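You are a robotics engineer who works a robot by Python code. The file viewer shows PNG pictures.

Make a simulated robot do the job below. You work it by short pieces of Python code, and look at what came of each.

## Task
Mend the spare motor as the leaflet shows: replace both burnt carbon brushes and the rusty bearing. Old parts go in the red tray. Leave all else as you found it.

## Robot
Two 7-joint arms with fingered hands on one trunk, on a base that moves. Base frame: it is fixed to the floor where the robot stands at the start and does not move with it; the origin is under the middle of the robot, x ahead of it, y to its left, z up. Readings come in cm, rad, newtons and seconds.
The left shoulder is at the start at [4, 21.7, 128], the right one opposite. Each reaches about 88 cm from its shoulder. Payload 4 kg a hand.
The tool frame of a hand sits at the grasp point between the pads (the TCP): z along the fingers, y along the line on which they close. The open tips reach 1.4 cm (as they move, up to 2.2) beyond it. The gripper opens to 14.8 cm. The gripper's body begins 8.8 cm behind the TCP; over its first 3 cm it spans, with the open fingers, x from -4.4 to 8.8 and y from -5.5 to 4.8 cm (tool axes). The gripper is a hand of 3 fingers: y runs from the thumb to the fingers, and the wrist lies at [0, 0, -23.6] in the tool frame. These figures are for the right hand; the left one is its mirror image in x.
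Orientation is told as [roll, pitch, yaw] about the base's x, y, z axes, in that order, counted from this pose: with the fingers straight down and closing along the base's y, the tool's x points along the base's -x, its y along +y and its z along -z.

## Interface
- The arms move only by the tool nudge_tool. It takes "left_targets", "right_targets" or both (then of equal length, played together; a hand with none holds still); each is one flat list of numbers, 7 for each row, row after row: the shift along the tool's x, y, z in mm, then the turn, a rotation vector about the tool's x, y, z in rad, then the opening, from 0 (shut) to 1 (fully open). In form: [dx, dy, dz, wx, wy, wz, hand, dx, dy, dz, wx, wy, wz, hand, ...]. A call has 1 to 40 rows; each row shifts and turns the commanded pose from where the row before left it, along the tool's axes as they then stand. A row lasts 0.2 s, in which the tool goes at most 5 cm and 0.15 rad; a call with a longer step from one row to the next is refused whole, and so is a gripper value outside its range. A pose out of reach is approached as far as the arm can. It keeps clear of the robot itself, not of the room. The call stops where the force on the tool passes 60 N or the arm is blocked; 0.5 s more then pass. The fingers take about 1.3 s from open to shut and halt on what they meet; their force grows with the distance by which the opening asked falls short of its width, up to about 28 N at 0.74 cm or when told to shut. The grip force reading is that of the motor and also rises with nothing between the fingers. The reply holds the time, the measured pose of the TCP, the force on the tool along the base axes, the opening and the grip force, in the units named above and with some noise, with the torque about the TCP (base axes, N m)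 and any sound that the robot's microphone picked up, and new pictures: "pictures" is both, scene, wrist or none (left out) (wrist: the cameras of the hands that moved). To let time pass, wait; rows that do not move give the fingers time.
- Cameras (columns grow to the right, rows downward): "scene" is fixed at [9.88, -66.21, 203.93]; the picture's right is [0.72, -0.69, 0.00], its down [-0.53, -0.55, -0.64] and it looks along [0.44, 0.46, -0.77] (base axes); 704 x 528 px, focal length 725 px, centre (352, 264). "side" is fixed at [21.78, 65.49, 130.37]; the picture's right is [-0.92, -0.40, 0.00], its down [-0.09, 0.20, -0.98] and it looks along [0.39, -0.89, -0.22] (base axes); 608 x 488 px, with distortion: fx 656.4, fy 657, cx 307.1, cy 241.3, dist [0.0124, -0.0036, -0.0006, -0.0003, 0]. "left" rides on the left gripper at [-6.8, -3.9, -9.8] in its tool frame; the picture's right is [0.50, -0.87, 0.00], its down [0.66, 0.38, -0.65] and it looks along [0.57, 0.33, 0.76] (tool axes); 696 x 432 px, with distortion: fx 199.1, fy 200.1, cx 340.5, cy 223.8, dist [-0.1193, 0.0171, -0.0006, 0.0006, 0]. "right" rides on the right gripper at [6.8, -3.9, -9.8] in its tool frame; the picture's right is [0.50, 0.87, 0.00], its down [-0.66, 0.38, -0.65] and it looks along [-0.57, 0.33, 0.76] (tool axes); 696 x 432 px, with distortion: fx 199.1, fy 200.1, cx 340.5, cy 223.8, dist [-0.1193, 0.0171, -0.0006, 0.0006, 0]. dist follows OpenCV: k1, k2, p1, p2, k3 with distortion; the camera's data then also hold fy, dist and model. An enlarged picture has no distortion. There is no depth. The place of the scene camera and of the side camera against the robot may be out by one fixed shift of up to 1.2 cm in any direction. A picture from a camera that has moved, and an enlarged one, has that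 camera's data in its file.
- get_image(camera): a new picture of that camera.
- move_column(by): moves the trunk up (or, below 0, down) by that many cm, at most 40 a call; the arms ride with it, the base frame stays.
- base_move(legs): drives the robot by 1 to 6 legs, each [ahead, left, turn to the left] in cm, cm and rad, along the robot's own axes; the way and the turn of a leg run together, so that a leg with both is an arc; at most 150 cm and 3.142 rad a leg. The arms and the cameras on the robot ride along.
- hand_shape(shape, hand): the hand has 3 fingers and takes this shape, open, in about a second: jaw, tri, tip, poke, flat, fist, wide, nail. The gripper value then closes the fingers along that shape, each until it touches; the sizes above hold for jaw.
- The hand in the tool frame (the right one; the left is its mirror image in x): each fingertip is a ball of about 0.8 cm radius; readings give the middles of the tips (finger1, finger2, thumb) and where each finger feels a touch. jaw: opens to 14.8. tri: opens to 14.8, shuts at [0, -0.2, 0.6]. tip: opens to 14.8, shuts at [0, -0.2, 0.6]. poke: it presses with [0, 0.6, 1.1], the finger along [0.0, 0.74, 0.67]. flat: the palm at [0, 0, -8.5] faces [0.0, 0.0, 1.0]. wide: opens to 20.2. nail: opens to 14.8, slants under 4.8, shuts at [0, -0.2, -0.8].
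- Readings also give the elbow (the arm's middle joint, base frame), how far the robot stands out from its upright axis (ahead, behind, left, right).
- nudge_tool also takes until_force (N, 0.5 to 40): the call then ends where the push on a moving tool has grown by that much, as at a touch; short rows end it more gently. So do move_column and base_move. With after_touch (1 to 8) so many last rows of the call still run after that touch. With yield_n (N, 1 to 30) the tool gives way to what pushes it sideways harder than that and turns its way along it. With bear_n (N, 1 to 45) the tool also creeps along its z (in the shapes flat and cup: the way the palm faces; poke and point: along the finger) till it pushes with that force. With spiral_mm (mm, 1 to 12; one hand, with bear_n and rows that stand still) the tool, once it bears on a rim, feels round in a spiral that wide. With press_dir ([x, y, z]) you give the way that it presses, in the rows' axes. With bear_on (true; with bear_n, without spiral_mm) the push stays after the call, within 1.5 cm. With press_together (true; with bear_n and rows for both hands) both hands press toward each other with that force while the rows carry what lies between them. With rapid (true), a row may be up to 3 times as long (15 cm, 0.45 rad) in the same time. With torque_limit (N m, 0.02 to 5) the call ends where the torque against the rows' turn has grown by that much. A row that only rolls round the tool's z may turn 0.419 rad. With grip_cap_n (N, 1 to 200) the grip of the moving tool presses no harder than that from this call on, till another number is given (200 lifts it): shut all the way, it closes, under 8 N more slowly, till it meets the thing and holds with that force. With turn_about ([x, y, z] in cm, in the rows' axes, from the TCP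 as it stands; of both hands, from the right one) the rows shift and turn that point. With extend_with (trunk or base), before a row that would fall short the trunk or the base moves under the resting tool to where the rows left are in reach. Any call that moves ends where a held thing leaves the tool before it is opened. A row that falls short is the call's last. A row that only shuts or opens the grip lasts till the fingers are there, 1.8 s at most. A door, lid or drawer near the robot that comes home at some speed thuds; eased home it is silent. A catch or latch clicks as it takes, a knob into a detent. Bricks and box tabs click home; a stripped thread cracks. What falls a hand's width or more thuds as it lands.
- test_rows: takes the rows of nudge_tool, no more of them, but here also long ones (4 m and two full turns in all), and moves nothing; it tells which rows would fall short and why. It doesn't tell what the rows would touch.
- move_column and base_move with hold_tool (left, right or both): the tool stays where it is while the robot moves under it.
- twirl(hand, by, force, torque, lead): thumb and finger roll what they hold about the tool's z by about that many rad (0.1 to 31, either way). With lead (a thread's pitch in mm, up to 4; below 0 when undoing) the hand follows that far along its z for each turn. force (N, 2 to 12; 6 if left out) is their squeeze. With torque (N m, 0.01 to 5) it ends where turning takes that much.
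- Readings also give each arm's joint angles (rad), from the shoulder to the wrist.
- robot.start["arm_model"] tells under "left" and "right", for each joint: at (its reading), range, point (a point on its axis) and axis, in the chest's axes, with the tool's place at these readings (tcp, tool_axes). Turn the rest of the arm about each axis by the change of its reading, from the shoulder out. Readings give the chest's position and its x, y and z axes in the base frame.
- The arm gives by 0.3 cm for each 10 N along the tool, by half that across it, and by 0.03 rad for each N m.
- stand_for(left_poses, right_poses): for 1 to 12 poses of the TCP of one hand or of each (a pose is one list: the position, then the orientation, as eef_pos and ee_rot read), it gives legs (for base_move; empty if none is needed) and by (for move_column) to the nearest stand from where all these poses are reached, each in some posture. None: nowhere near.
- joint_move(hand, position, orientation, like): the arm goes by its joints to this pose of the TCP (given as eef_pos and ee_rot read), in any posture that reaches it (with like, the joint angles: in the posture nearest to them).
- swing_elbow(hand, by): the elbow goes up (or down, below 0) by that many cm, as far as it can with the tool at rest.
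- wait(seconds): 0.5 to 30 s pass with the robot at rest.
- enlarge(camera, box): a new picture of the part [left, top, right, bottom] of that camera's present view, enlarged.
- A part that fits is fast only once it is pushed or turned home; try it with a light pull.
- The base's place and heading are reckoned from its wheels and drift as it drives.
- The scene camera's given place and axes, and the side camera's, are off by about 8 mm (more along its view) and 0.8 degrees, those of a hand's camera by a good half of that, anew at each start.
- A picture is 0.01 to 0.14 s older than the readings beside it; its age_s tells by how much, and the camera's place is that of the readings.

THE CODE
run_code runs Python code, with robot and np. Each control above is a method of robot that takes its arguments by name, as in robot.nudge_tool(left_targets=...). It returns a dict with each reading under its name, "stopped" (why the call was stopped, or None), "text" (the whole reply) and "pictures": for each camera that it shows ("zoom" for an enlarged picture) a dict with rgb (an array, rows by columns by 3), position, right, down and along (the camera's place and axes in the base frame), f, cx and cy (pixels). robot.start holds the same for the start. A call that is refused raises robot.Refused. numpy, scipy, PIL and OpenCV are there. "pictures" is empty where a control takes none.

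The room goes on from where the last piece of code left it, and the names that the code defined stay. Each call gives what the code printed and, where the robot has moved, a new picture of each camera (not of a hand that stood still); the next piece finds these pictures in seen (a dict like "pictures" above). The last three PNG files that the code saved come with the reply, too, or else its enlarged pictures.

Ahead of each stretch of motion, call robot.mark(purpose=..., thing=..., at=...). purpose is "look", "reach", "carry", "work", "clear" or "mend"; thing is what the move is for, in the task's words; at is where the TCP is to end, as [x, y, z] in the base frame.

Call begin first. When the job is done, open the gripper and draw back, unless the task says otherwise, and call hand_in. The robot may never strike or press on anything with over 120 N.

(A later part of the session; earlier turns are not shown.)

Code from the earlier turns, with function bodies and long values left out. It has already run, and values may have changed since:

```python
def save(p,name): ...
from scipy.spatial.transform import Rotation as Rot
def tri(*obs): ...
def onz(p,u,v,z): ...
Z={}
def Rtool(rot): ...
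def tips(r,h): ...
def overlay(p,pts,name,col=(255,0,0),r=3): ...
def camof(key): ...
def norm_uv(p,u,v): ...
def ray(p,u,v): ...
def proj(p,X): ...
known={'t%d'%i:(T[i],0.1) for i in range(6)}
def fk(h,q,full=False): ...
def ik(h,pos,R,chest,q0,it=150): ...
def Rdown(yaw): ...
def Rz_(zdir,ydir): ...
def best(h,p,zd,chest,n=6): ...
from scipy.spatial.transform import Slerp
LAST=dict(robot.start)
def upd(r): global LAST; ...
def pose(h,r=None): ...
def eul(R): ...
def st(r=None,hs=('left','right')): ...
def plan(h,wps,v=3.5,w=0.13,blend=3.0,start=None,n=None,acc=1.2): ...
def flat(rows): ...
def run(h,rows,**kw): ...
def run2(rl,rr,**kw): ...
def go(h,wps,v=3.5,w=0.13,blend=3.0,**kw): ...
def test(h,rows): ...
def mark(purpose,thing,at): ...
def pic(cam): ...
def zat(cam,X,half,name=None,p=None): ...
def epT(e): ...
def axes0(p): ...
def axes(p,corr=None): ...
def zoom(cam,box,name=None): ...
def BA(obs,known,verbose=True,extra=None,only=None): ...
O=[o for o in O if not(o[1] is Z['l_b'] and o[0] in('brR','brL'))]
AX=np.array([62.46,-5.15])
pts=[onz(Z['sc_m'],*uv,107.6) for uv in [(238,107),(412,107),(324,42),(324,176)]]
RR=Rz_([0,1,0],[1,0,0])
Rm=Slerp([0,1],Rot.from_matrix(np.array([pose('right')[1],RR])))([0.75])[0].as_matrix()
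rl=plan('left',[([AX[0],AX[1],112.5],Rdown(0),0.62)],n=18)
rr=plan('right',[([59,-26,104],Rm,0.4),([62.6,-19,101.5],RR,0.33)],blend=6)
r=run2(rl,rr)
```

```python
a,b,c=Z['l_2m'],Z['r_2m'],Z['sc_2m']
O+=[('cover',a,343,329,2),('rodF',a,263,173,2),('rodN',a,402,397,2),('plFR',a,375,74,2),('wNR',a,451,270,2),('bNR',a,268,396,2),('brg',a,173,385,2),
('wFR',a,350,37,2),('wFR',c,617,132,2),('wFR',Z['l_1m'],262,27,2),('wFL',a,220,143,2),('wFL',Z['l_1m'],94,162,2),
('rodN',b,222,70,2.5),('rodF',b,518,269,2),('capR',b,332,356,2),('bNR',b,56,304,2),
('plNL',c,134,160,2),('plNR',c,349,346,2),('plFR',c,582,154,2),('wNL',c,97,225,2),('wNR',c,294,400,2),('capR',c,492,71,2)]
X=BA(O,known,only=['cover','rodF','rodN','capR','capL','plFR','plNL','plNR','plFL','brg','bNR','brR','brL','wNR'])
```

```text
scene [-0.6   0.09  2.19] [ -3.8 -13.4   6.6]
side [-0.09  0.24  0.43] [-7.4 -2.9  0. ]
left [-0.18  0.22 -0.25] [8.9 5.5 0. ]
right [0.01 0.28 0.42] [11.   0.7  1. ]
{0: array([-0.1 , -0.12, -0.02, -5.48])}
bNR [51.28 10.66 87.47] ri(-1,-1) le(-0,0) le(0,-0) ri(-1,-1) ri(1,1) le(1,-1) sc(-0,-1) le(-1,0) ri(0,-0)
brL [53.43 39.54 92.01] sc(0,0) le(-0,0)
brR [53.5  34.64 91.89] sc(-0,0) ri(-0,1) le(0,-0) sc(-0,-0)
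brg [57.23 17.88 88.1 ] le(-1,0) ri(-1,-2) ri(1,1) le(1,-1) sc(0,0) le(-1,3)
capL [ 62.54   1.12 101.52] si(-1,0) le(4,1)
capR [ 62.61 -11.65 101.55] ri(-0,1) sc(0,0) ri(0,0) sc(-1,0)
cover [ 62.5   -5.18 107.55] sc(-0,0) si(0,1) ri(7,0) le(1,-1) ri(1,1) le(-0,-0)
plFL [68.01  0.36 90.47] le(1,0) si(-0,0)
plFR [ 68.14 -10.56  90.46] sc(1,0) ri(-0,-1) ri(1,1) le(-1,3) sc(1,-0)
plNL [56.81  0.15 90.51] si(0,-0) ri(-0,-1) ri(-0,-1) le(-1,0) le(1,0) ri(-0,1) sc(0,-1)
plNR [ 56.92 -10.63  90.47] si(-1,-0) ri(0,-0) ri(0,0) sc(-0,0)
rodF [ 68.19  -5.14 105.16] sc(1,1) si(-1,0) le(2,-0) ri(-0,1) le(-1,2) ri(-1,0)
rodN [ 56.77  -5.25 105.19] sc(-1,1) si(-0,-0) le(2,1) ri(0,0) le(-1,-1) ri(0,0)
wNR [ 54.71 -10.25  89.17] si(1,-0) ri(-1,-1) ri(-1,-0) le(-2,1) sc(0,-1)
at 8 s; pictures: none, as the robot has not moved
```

```python
AX=np.array([62.49,-5.19])
mark('reach','fan cover',[*AX,106.1])
r=go('left',[([*AX,110],Rdown(0),0.6),([*AX,106.1],None,0.55)],v=2.0); st(hs=['left'])
r=run('left',[[0,0,0,0,0,0,0.0]],grip_cap_n=18); st(hs=['left']); print(r['left_fingertips']); print(r['text'])
```

```text
t 9.8 stopped: None left joints allow a turn about the tool's z of: [2.269, -4.363]
  left [62.45, -5.12, 106.12] [0.0, 0.001, 0.0] F [0.4, -0.4, 0.5] M [-0.01, 0.01, -0.02] w 8.09 g 0.1 q [1.649, 0.356, -1.607, 1.679, -2.103, 1.883, -0.852]
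t 11.4 stopped: None left joints allow a turn about the tool's z of: [2.269, -4.363]
  left [62.54, -5.01, 106.07] [-0.001, 0.002, -0.003] F [-0.1, 1.8, -0.5] M [0.01, -0.03, -0.09] w 6.18 g 18.3 q [1.648, 0.356, -1.607, 1.679, -2.105, 1.881, -0.852]
     left_mean force [-0.45, -0.14, -0.09]
     left_touch [[-2.92, 1.73, 0.58], [2.86, 1.5, 0.6], [-0.1, -3.4, 0.6]]
[[-3.41, 2.06, 0.58], [3.13, 2.03, 0.67], [-0.06, -3.88, 0.61]]
time_s: 11.4
left_eef_pos: [62.54, -5.01, 106.07]
left_ee_rot: [-0.001, 0.002, -0.003]
left_contact_force: [-0.1, 1.8, -0.5]
left_mean force: [-0.45, -0.14, -0.09]
left_moment: [0.01, -0.03, -0.09]
left_gripper_width: 6.18
left_grasp_force: 18.3
left_shape: jaw
left_fingertips: [[-3.41, 2.06, 0.58], [3.13, 2.03, 0.67], [-0.06, -3.88, 0.61]]
left_touch: [[-2.92, 1.73, 0.58], [2.86, 1.5, 0.6], [-0.1, -3.4, 0.6]]
left_joint angles: [1.648, 0.356, -1.607, 1.679, -2.105, 1.881, -0.852]
left_elbow: [52.06, 21.09, 130.31]
right_eef_pos: [62.39, -19.09, 101.63]
right_ee_rot: [-0.37, 1.569, -1.942]
right_contact_force: [-0.3, -0.8, -0.1]
right_mean force: [-0.07, 0.03, 0.18]
right_moment: [0.03, 0.0, 0.0]
right_gripper_width: 4.85
right_grasp_force: 0.1
right_shape: tip
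right_fingertips: [[2.8, 1.6, 0.58], [-2.74, 1.62, 0.58], [-0.12, -3.17, 0.6]]
right_joint angles: [0.562, 0.613, -0.625, 1.428, -1.199, 1.379, 2.798]
right_elbow: [35.4, -51.53, 102.75]
left joints allow a turn about the tool's z of: [2.269, -4.363]
trunk travel left (down, up): [-45.0, 5.6]
robot x, y, heading: [13.03, -9.73, -0.002]
stands out: [59.0, 27.6, 37.5, 49.2]
chest position: [13.57, -10.38, 127.65]
chest axes: [[1.0, -0.0017, -0.0046], [0.0017, 1.0, 0.0006], [0.0046, -0.0006, 1.0]]
at 11 s; pictures: scene, right, left, side
```

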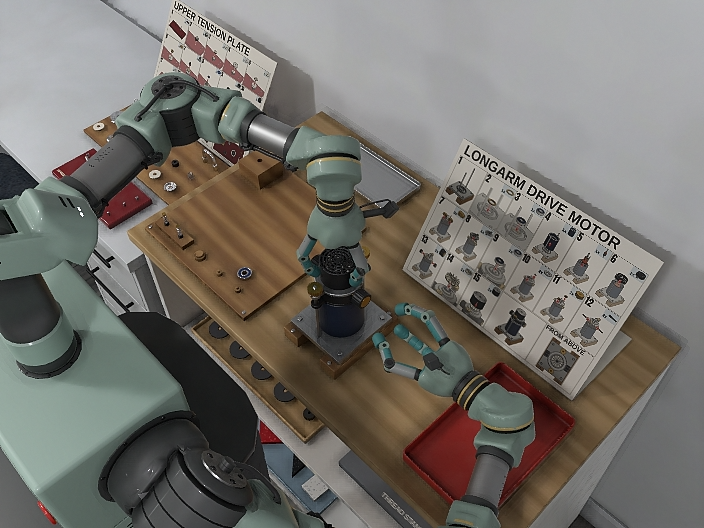

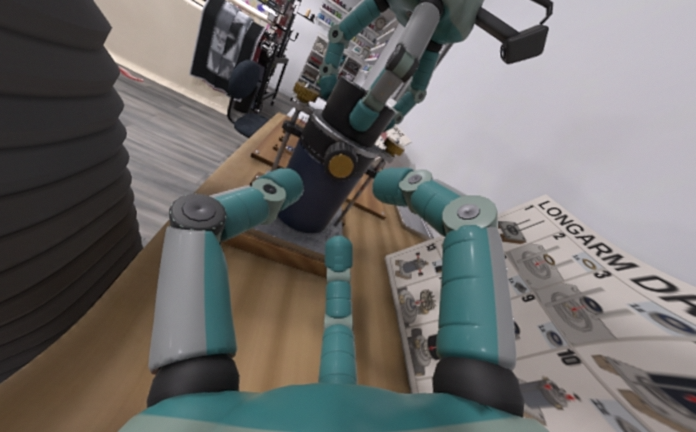

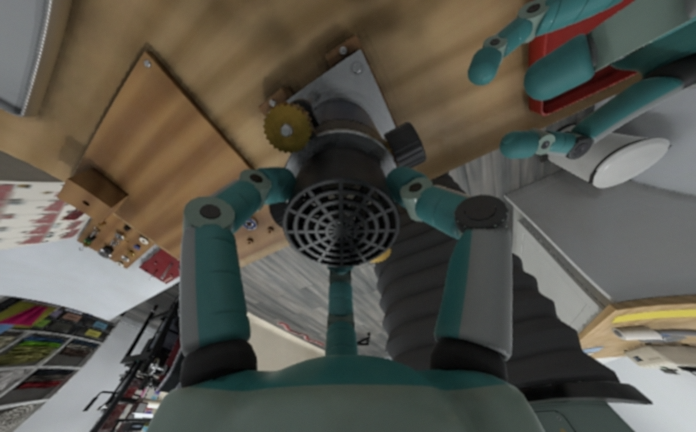

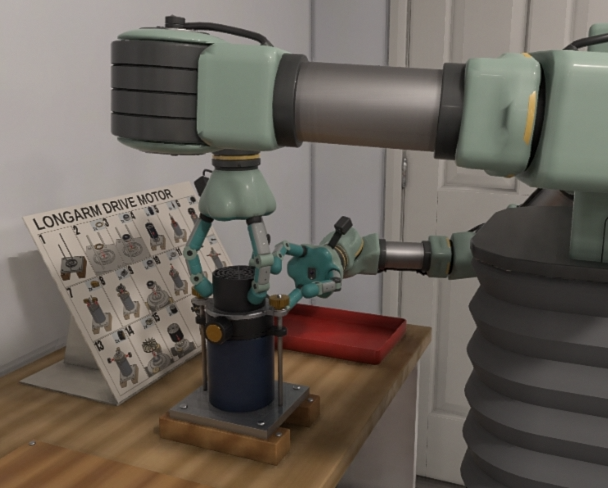

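```python
COVER_GRIP=pose('left')
Z['l_3m']=zoom('left',[260,130,420,290])
mark('work','fan cover: pull off',[*AX,107.5])
r=run('left',[[0,0,-2,0,0,0,0]]*7,until_force=22); st(hs=['left'])
zat('right',[*AX,104],70,'a.png');
```

```text
t 13.2 stopped: None left joints allow a turn about the tool's z of: [2.094, -4.363] heard: pop
  left [62.5, -5.09, 107.41] [0.001, 0.002, -0.002] F [0.2, -0.2, -0.8] M [0.0, 0.01, -0.02] w 6.2 g 18.0 q [1.676, 0.354, -1.602, 1.672, -2.086, 1.901, -0.864]
     left_touch [[-2.98, 1.67, 0.59], [2.84, 1.62, 0.64], [-0.12, -3.45, 0.61]]
at 13 s; pictures: scene, left, side, a.png
```

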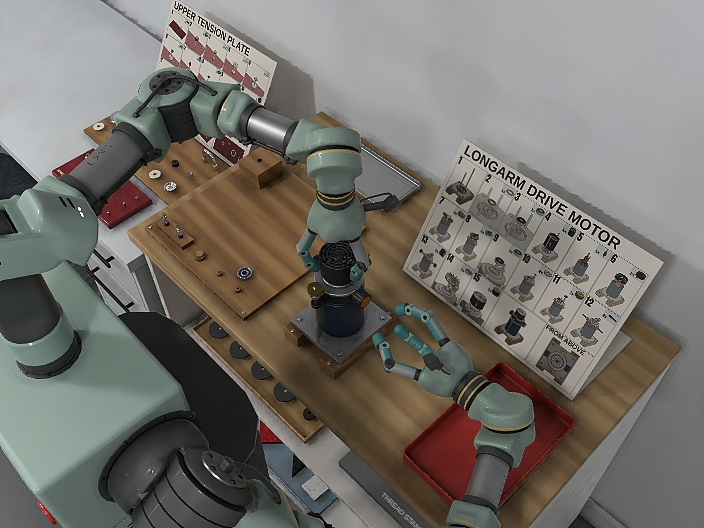

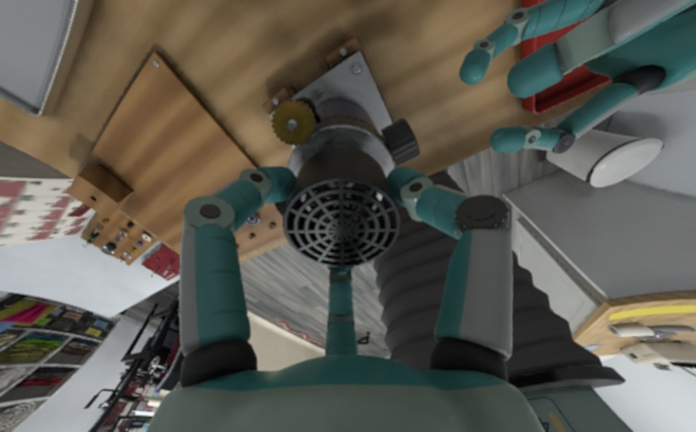

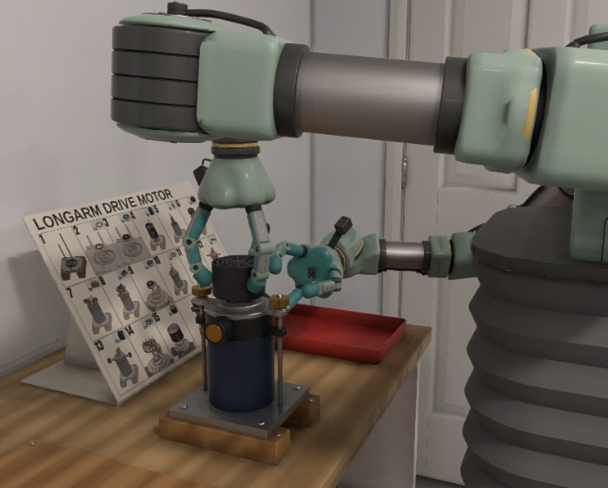

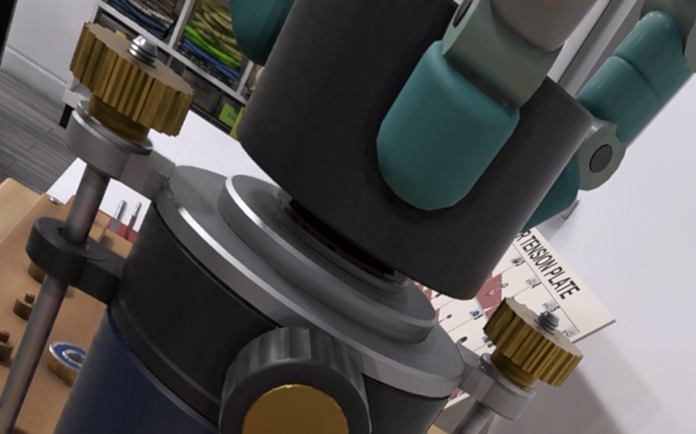

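```python
COV=np.array([69.5,15.0])
mark('carry','fan cover to the board',[*COV,90.1])
p,R=pose('left')
r=go('left',[([p[0],p[1],114],None,None),([COV[0]-1,COV[1]-2,112],None,None),([*COV,100],None,None),([*COV,91.2],Rdown(0),None)],blend=2.5); st(hs=['left'])
r=run('left',[[0,0,2,0,0,0,0]]*10,until_force=2.5); st(hs=['left'])
```

```text
t 17.5 stopped: None left joints allow a turn about the tool's z of: [1.745, -4.712]
  left [69.55, 15.0, 91.36] [0.002, -0.001, -0.001] F [-0.4, 0.3, -0.9] M [0.02, -0.01, -0.02] w 6.23 g 18.4 q [1.401, 0.651, -1.703, 1.382, -2.129, 1.564, -1.278]
     left_touch [[-3.14, 1.64, 0.58], [2.84, 1.52, 0.54], [-0.13, -3.61, 0.6]]
t 19.9 stopped: stopped in row 9 (left hand): the force on the tool changed by as much as was asked; the commanded pose now lies on the row's line, as far along as the tool got left joints allow a turn about the tool's z of: [1.745, -4.712] stopped in row 9 (left hand): the force on the tool changed by as much as was asked; the commanded pose now lies on the row's line, as far along as the tool got
  left [69.61, 14.94, 90.04] [0.001, 0.001, -0.003] F [-0.3, 0.1, 0.2] M [-0.06, -0.01, -0.04] w 6.23 g 18.1 q [1.375, 0.642, -1.702, 1.361, -2.131, 1.539, -1.276]
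     left_touch [[-3.12, 1.56, 0.5], [2.83, 1.49, 0.63], [-0.05, -3.58, 0.59]]
at 20 s; pictures: scene, right, left, side
```

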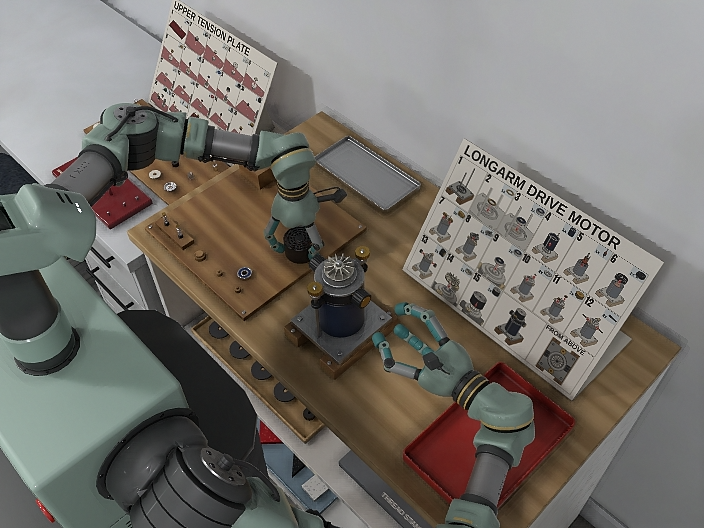

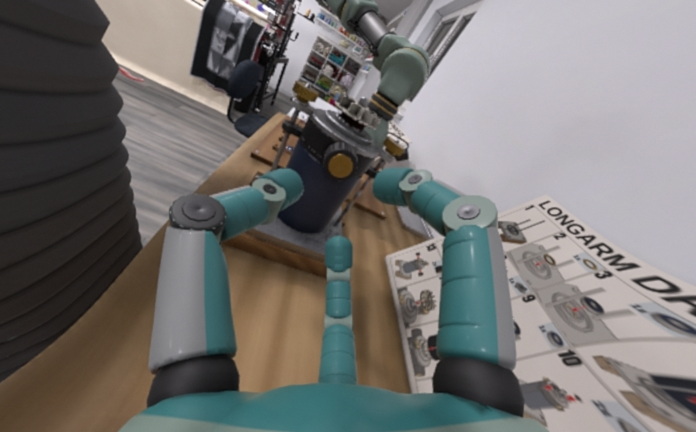

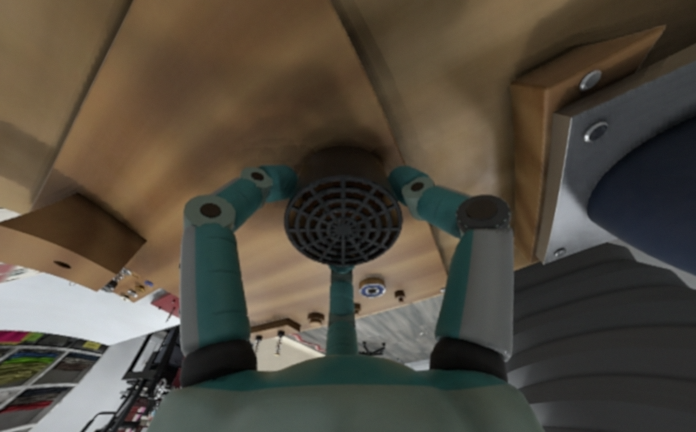

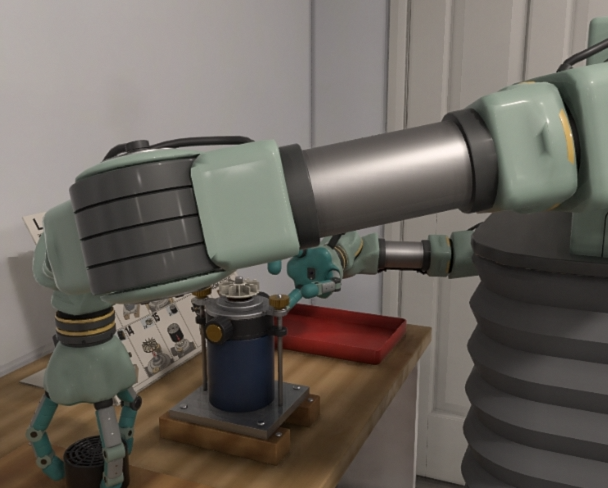

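```python
COV_SET=pose('left')
Z['sc_f']=zoom('scene',[295,238,385,306],'a.png')
Z['si_f']=zoom('side',[190,262,290,342],'b.png')
Z['r_f']=zoom('right',[295,80,405,148],'c.png')
```

```text
at 20 s; pictures: a.png, b.png, c.png
```

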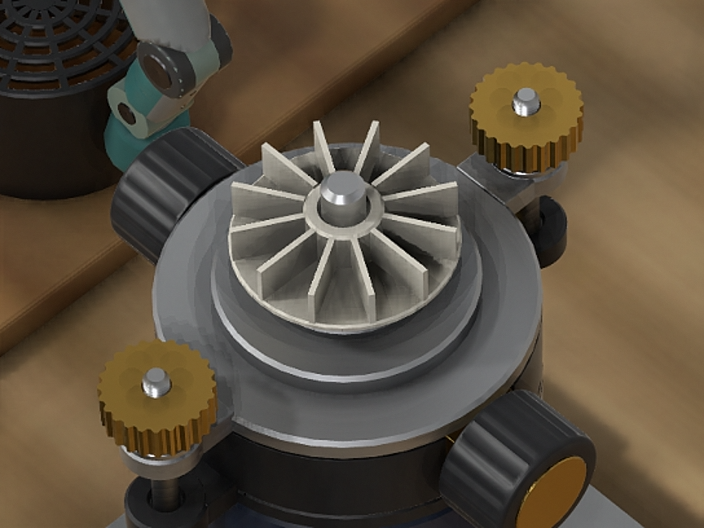

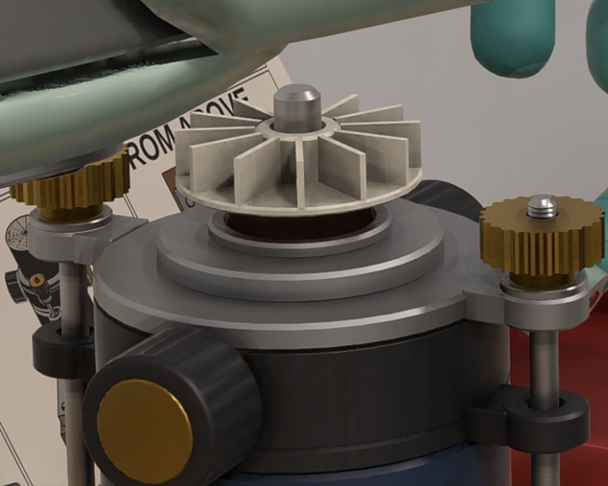

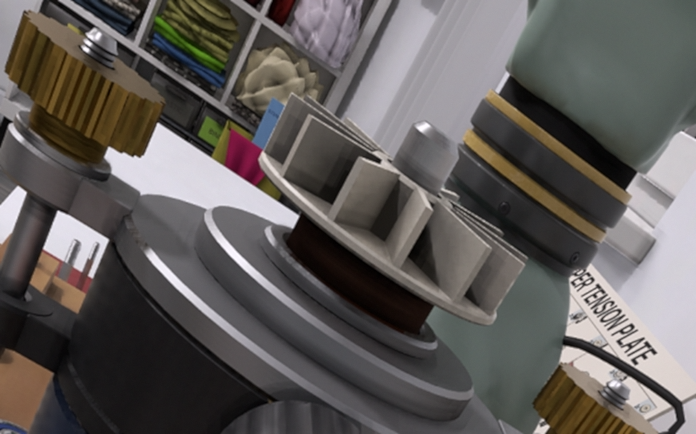

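```python
a,b,c=Z['sc_f'],Z['si_f'],Z['r_f']
O+=[('shaft',a,343,183,2),('shaft',b,297,88,2),('shaft',c,436,134,3)]
print(tri((a,343,183),(b,297,88),(c,436,134)))
def rz(p,u,v,ax=None):
    # closest approach of a silhouette ray to the vertical motor axis: radius and height
    ax=AX if ax is None else ax
    o,d=ray(p,u,v); t=(ax-o[:2])@d[:2]/(d[:2]@d[:2]); q=o+t*d; return round(float(np.linalg.norm(q[:2]-ax)),2),round(float(q[2]),2)
for n,uv in dict(fan_disc_L=(175,186),fan_disc_R=(423,172),fan_top_L=(176,141),fan_top_R=(421,122),shaft_L=(274,100),shaft_R=(321,100),brg_L=(224,222),brg_R=(376,216),boss_L=(209,228),boss_R=(391,220),step_L=(156,240),step_R=(445,230),step_Lb=(157,262),fl_L=(93,270)).items(): print(n,rz(b,*uv))
for n,uv in dict(fan_disc_L=(260,157),fan_disc_R=(496,318),brg_L=(288,238),brg_R=(422,331),boss_L=(265,228),boss_R=(438,343),step_L=(207,212),step_R=(474,380)).items(): print('r',n,rz(c,*uv))
# blade tips azimuth
for uv in [(316,122),(377,122),(427,144),(457,184),(457,228),(427,270),(371,294),(311,293),(260,270),(231,228),(233,183),(263,144)]:
    q=onz(a,*uv,105.95); d=q[:2]-AX; print(round(float(np.hypot(*d)),2),round(float(np.degrees(np.arctan2(d[1],d[0]))),0),end='; ')
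print('\nnew bearing',[onz(Z['sc_1b'],*uv,88.15) for uv in [(470,306),(548,302),(508,275),(510,333)]])
```

```text
(array([ 62.46,  -5.18, 106.94]), [0.07, 0.02, 0.08])
fan_disc_L (2.59, 104.91)
fan_disc_R (2.62, 105.04)
fan_top_L (2.54, 105.89)
fan_top_R (2.59, 106.14)
shaft_L (0.48, 106.7)
shaft_R (0.51, 106.67)
brg_L (1.59, 104.06)
brg_R (1.61, 104.08)
boss_L (1.91, 103.95)
boss_R (1.92, 103.99)
step_L (3.03, 103.74)
step_R (3.06, 103.75)
step_Lb (3.02, 103.26)
fl_L (4.36, 103.17)
r fan_disc_L (2.67, 105.02)
r fan_disc_R (2.56, 105.08)
r brg_L (1.58, 104.14)
r brg_R (1.49, 104.12)
r boss_L (2.04, 104.06)
r boss_R (1.87, 104.12)
r step_L (3.1, 103.76)
r step_R (2.85, 103.97)
2.72 60.0; 2.72 31.0; 2.7 3.0; 2.64 -26.0; 2.56 -54.0; 2.48 -85.0; 2.39 -118.0; 2.36 -151.0; 2.42 178.0; 2.51 146.0; 2.61 116.0; 2.71 88.0; 
new bearing [array([56.11, 18.8 , 88.15]), array([58.37, 16.85, 88.15]), array([58.11, 18.98, 88.15]), array([56.38, 16.68, 88.15])]
at 20 s; pictures: none, as the robot has not moved
```

```python
mark('clear','fan cover',[*COV,96])
p,R=pose('left')
r=run('left',[[0,0,0,0,0,0,0.55]])
mark('reach','fan',[*AX,105.9])
r=go('left',[([p[0],p[1],100],None,0.55),([p[0]-2,p[1]-5,112],None,0.48),([*AX,113],Rdown(0),0.44),([*AX,109.5],None,0.44)],blend=3); st(hs=['left'])
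Z['l_f']=zat('left',[*AX,105.5],60,'a.png')
print(proj(Z['l_f'],[*AX,106.94]))
```

```text
t 24.9 stopped: None left joints allow a turn about the tool's z of: [2.094, -4.363]
  left [62.51, -5.28, 109.42] [-0.004, 0.0, 0.002] F [0.5, -0.2, -0.1] M [0.0, 0.0, 0.02] w 6.43 g 0.1 q [1.71, 0.353, -1.604, 1.672, -2.056, 1.904, -0.862]
[[346.62 275.56]]
at 25 s; pictures: scene, right, left, side, a.png
```

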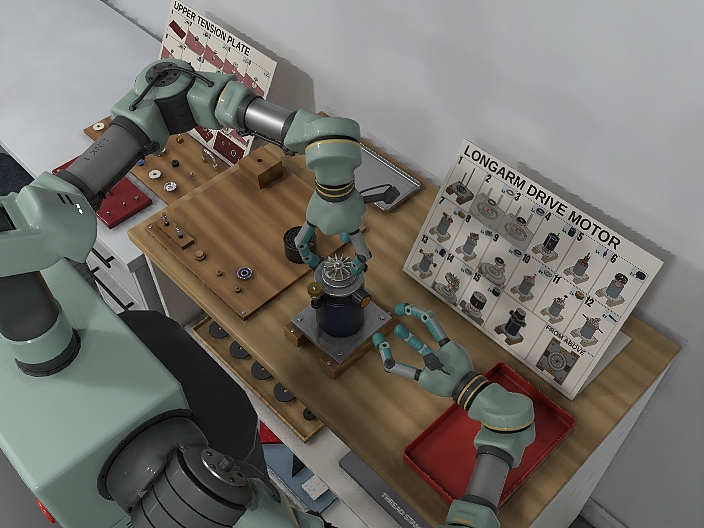

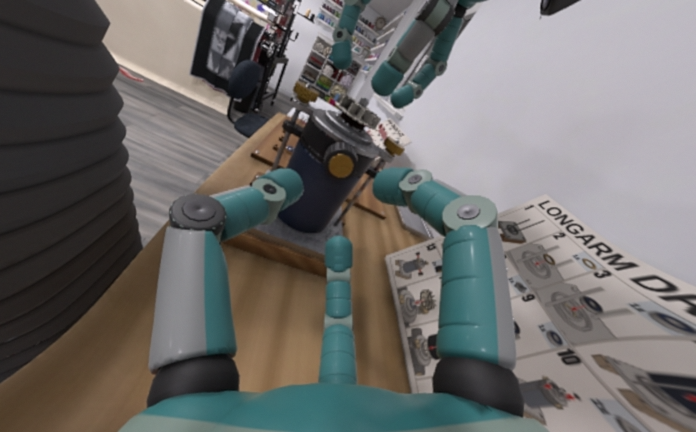

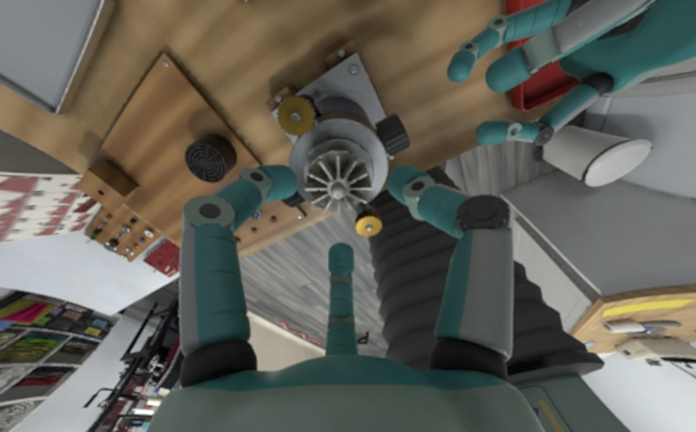

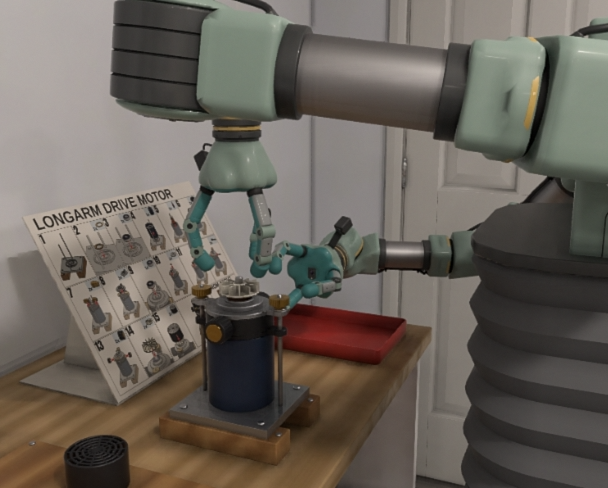

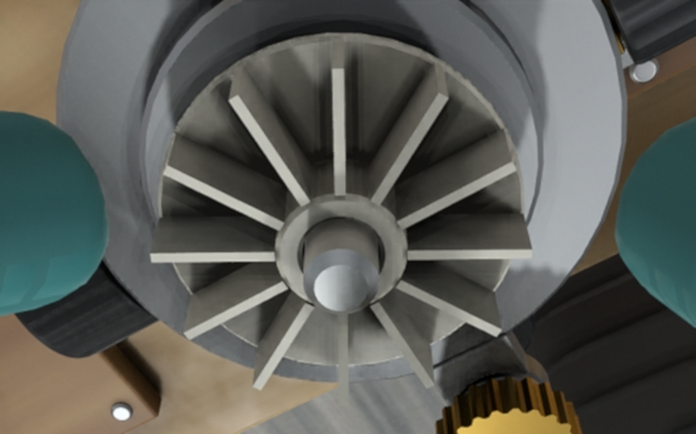

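```python
O+=[('shaft',Z['l_f'],341,287,4),('wNR',Z['l_f'],644,71,3),('bNR',Z['l_f'],121,411,3)]
r=go('left',[([AX[0]+0.03,AX[1]+0.03,105.9],Rdown(0),0.43)],v=2.0); st(hs=['left'])
r=run('left',[[0,0,0,0,0,0,0.0]],grip_cap_n=16); st(hs=['left']); print(r['left_fingertips'])
FAN_GRIP=pose('left')
mark('work','fan: pull off the shaft',[*AX,108.5])
r=run('left',[[0,0,-2,0,0,0,0]]*6,until_force=22); st(hs=['left'])
zat('right',[*AX,105],60,'a.png');
```

```text
t 26.1 stopped: None left joints allow a turn about the tool's z of: [2.269, -4.363]
  left [62.45, -5.06, 105.96] [-0.004, -0.002, 0.002] F [0.1, 0.0, 0.2] M [-0.02, -0.05, 0.0] w 6.36 g 0.0 q [1.649, 0.36, -1.627, 1.686, -2.093, 1.85, -0.831]
t 27.3 stopped: None left joints allow a turn about the tool's z of: [2.269, -4.363]
  left [62.46, -5.08, 105.94] [-0.004, -0.002, 0.002] F [-1.0, -0.1, 0.8] M [0.02, 0.0, -0.02] w 4.73 g 16.2 q [1.648, 0.36, -1.627, 1.686, -2.093, 1.85, -0.831]
     left_mean force [0.24, -0.31, 0.11]
     left_touch [[-2.32, 1.33, 0.57], [2.21, 1.24, 0.51], [-0.13, -2.6, 0.66]]
[[-2.69, 1.72, 0.6], [2.6, 1.5, 0.52], [-0.03, -3.09, 0.62]]
t 29.1 stopped: None left joints allow a turn about the tool's z of: [2.269, -4.363]
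  left [62.49, -4.94, 107.19] [-0.004, -0.002, 0.002] F [-0.8, 0.0, -0.7] M [0.02, -0.03, -0.02] w 4.74 g 16.3 q [1.67, 0.36, -1.623, 1.681, -2.077, 1.866, -0.843]
     left_touch [[-2.3, 1.28, 0.58], [2.26, 1.19, 0.47], [-0.06, -2.56, 0.59]]
at 29 s; pictures: scene, right, left, side, a.png
```

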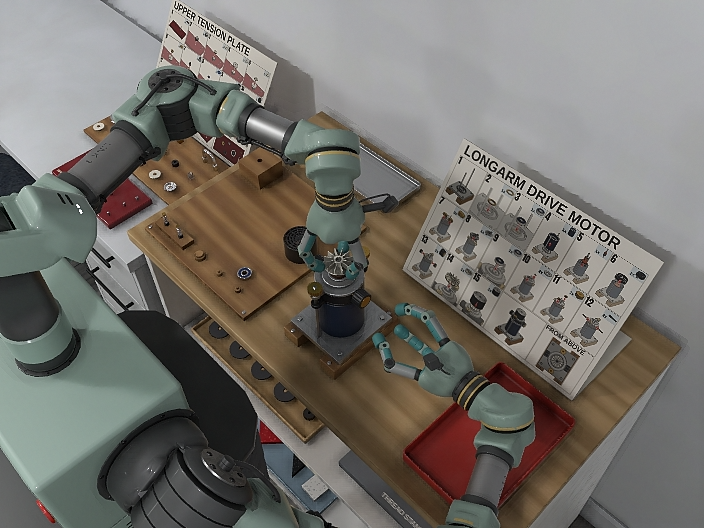

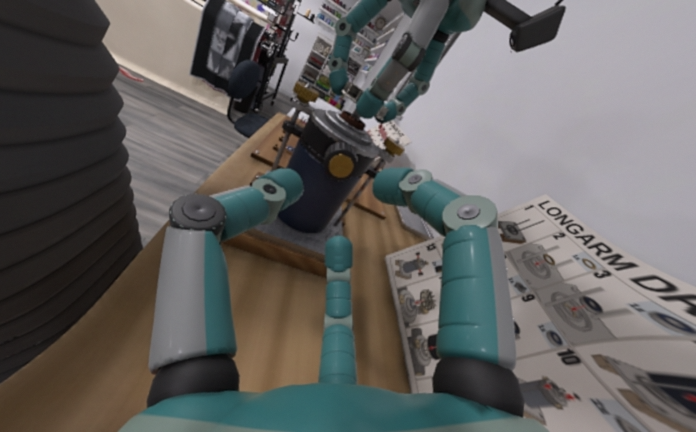

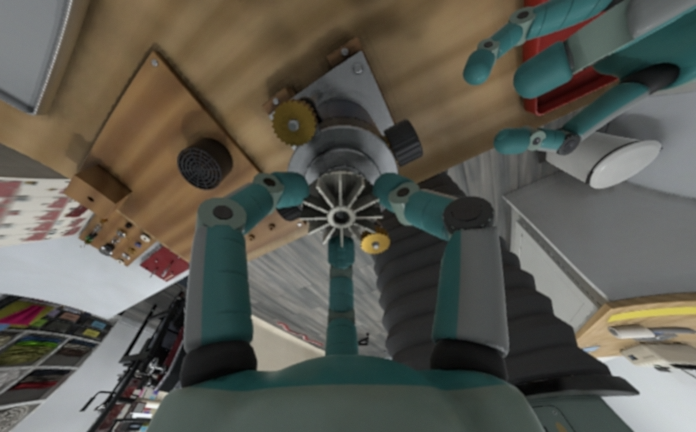

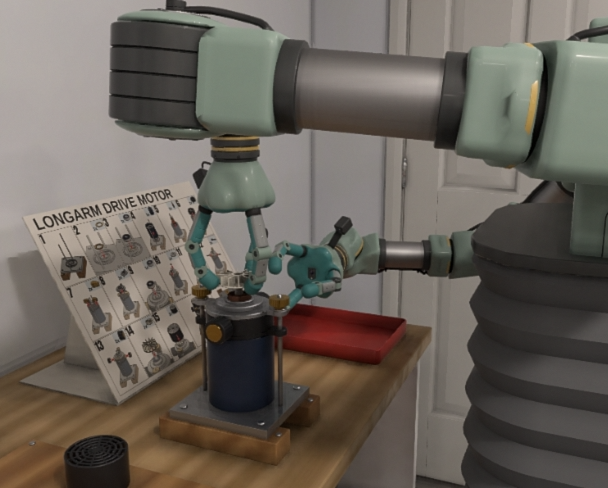

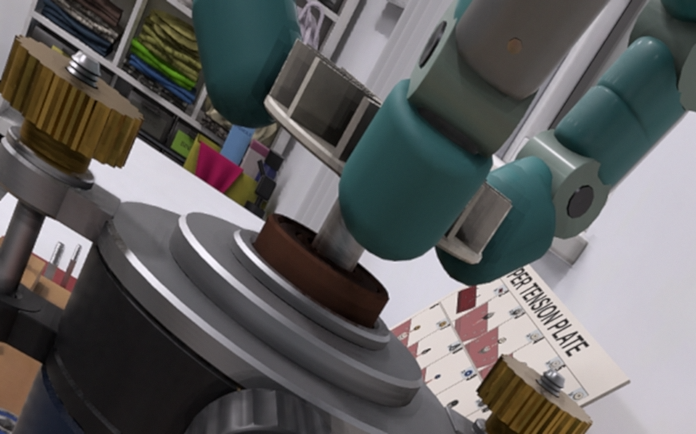

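```python
Z['l_fg']=zoom('left',[285,165,400,255])
FAN=np.array([65.5,26.0])
mark('carry','fan to the board',[*FAN,88.7])
r=run('left',[[0,0,-3,0,0,0,0]]*2+[[0,0,-5,0,0,0,0]]*2,until_force=10); st(hs=['left'])
p,R=pose('left')
r=go('left',[([p[0],p[1],112.5],None,None),([FAN[0]-1,FAN[1]-8,110],None,None),([*FAN,99],None,None),([*FAN,89.7],Rdown(0),None)],blend=3); st(hs=['left'])
r=run('left',[[0,0,2,0,0,0,0]]*8,until_force=2.0); st(hs=['left'])
Z['sc_g']=zoom('scene',[295,238,385,306],'a.png')
Z['r_g']=zoom('right',[295,80,405,148],'b.png')
Z['l_g']=zoom('left',[260,150,420,260],'c.png')
```

```text
t 30.4 stopped: None left joints allow a turn about the tool's z of: [2.094, -4.363]
  left [62.47, -4.87, 108.62] [-0.004, -0.002, 0.002] F [0.5, 0.0, 0.1] M [0.01, 0.04, -0.03] w 4.74 g 15.7 q [1.7, 0.36, -1.616, 1.676, -2.058, 1.885, -0.857]
     left_touch [[-2.36, 1.28, 0.57], [2.17, 1.19, 0.55], [-0.11, -2.58, 0.57]]
t 35.1 stopped: None left joints allow a turn about the tool's z of: [1.571, -4.887]
  left [65.52, 25.92, 89.92] [0.003, -0.001, 0.0] F [-0.2, 0.0, 0.8] M [0.03, -0.02, 0.04] w 4.75 g 15.6 q [1.382, 0.892, -1.749, 1.459, -2.087, 1.466, -1.396]
     left_touch [[-2.42, 1.25, 0.54], [2.13, 1.24, 0.51], [-0.06, -2.61, 0.58]]
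t 37.4 stopped: stopped in row 8 (left hand): the force on the tool changed by as much as was asked; the commanded pose now lies on the row's line, as far along as the tool got left joints allow a turn about the tool's z of: [1.571, -4.887] stopped in row 8 (left hand): the force on the tool changed by as much as was asked; the commanded pose now lies on the row's line, as far along as the tool got
  left [65.71, 25.97, 88.62] [0.003, -0.001, 0.002] F [0.7, -0.4, 0.1] M [-0.04, -0.01, 0.01] w 4.68 g 15.5 q [1.358, 0.883, -1.745, 1.438, -2.087, 1.44, -1.395]
     left_touch [[-2.28, 1.32, 0.63], [2.28, 1.19, 0.53], [-0.13, -2.64, 0.62]]
at 37 s; pictures: scene, right, left, side, a.png, b.png, c.png
```

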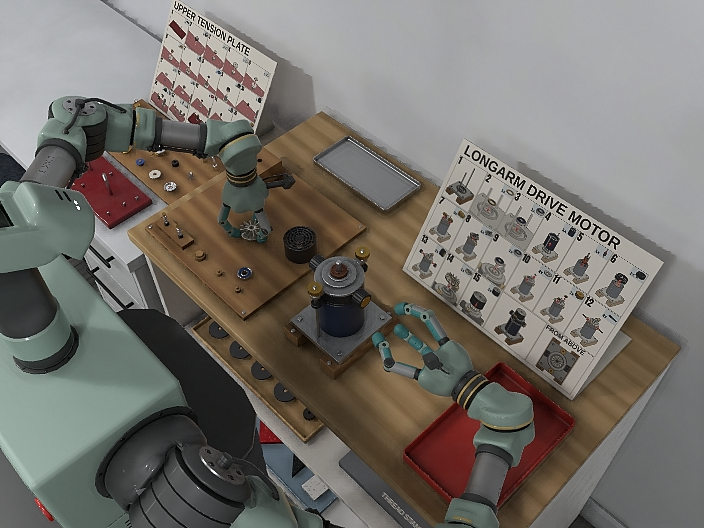

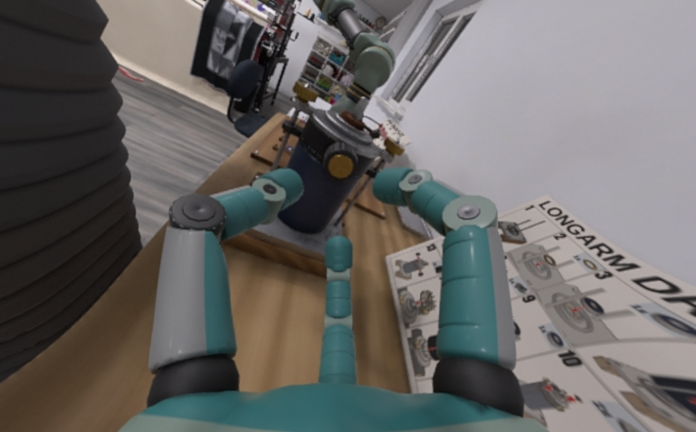

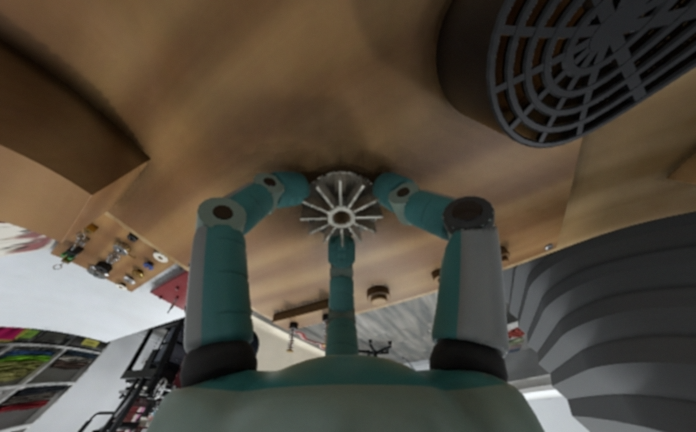

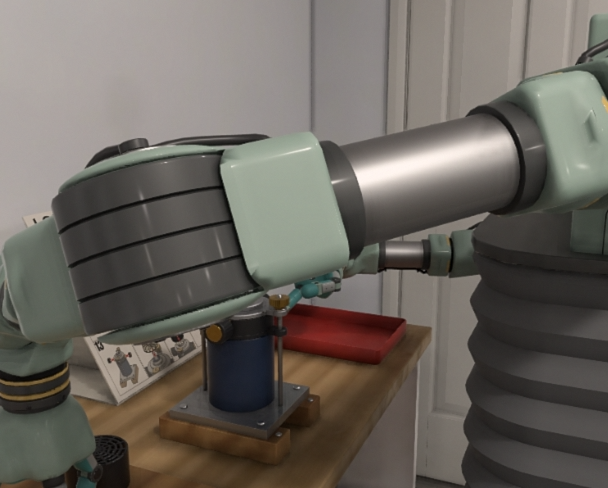

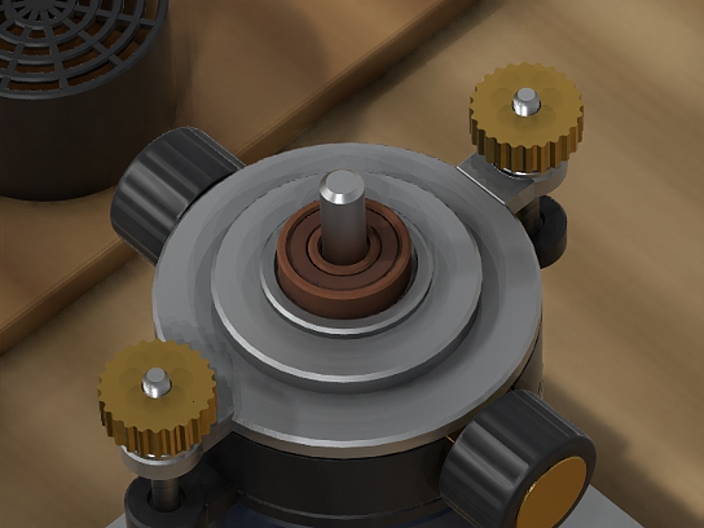

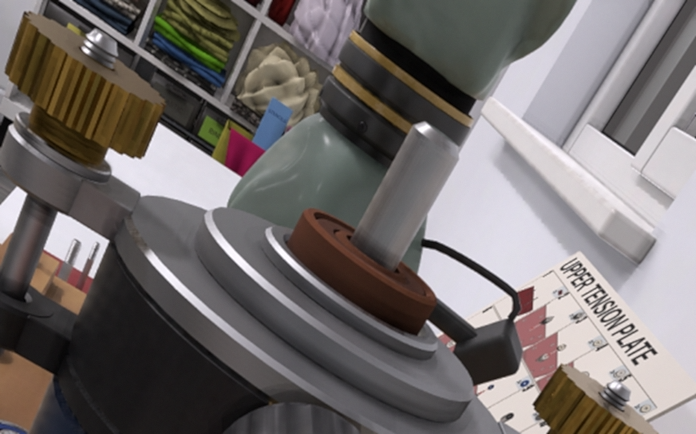

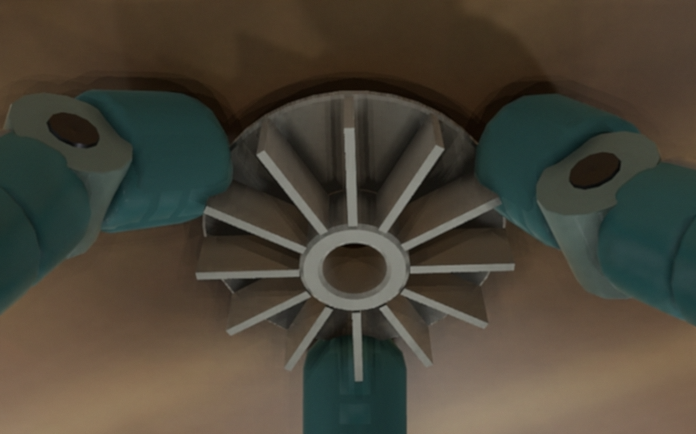

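```python
zoom('scene',[425,205,475,245],'a.png')
zoom('scene',[405,232,455,282],'b.png')
zoom('right',[390,240,500,380],'c.png');
```

```text
at 37 s; pictures: a.png, b.png, c.png
```

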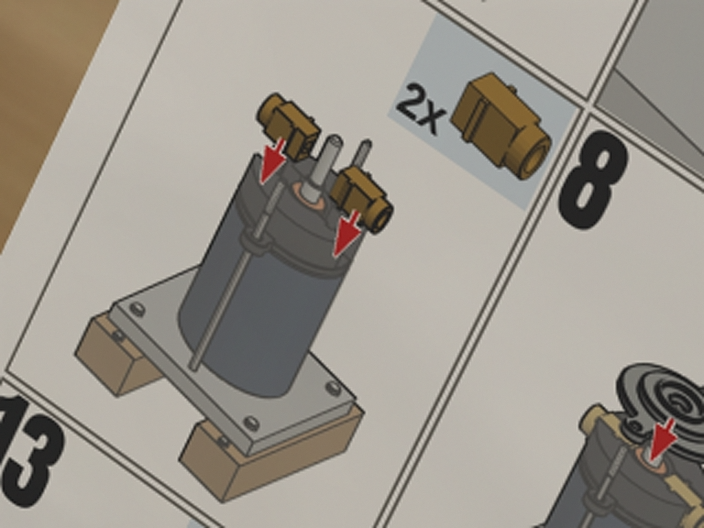

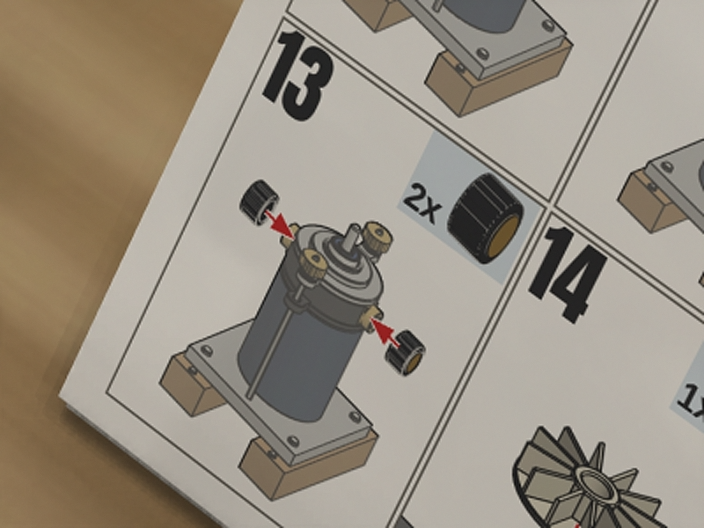

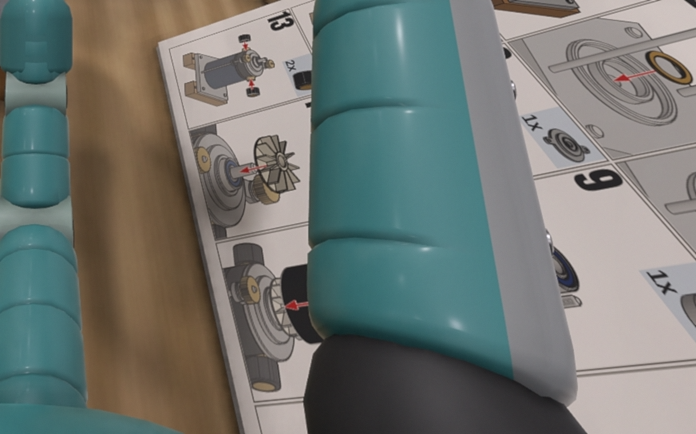

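```python
FAN_SET=pose('left')
mark('clear','fan',[*FAN,96])
r=run('left',[[0,0,0,0,0,0,0.42]])
RL=Rz_([0,-1,0],[0,0,-1])
p,R=pose('left')
rl=plan('left',[([p[0],p[1],95],None,0.42),([63,16,102],Slerp([0,1],Rot.from_matrix(np.array([R,RL])))([0.8])[0].as_matrix(),0.33),([62.55,5.0,101.55],RL,0.3)],blend=4)
t=robot.test_rows(left_targets=flat(rl)); print(t['text'],len(rl))
if 'every row' in t['text']:
    mark('reach','brush caps',[62.55,5.0,101.55])
    rr=plan('right',[([62.6,-15.2,101.55],RR,0.3)],n=len(rl))
    r=run2(rl,rr); st(); print(r['left_elbow'],r['right_elbow'])
    Z['l_c1']=zat('left',[62.5,0,102.5],85,'a.png'); Z['r_c1']=zat('right',[62.5,-10,102.5],85,'b.png')
```

```text
every row is in reach
left fingertips at the last pose, as now bent (base frame): [[65.7, 4.4, 99.5], [58.9, 4.4, 99.6], [62.3, 4.4, 105.4]] 16
t 43.0 stopped: None left joints allow a turn about the tool's z of: [0.873, -5.934] right joints allow a turn about the tool's z of: [0.175, -5.76]
  left [62.39, 4.97, 101.32] [-1.571, 0.0, -0.008] F [-0.1, 0.4, 0.0] M [-0.01, -0.01, 0.0] w 4.4 g 0.0 q [0.812, 0.843, -1.15, 1.307, -0.696, 1.388, -2.285]
  right [62.59, -15.25, 101.55] [-0.168, 1.569, -1.741] F [0.4, 1.1, 0.0] M [-0.01, 0.01, -0.02] w 4.41 g 0.0 q [0.571, 0.548, -0.658, 1.431, -1.222, 1.309, 2.834]
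[37.15, 36.92, 110.97] [36.21, -49.16, 102.44]
at 43 s; pictures: scene, right, left, side, a.png, b.png
```

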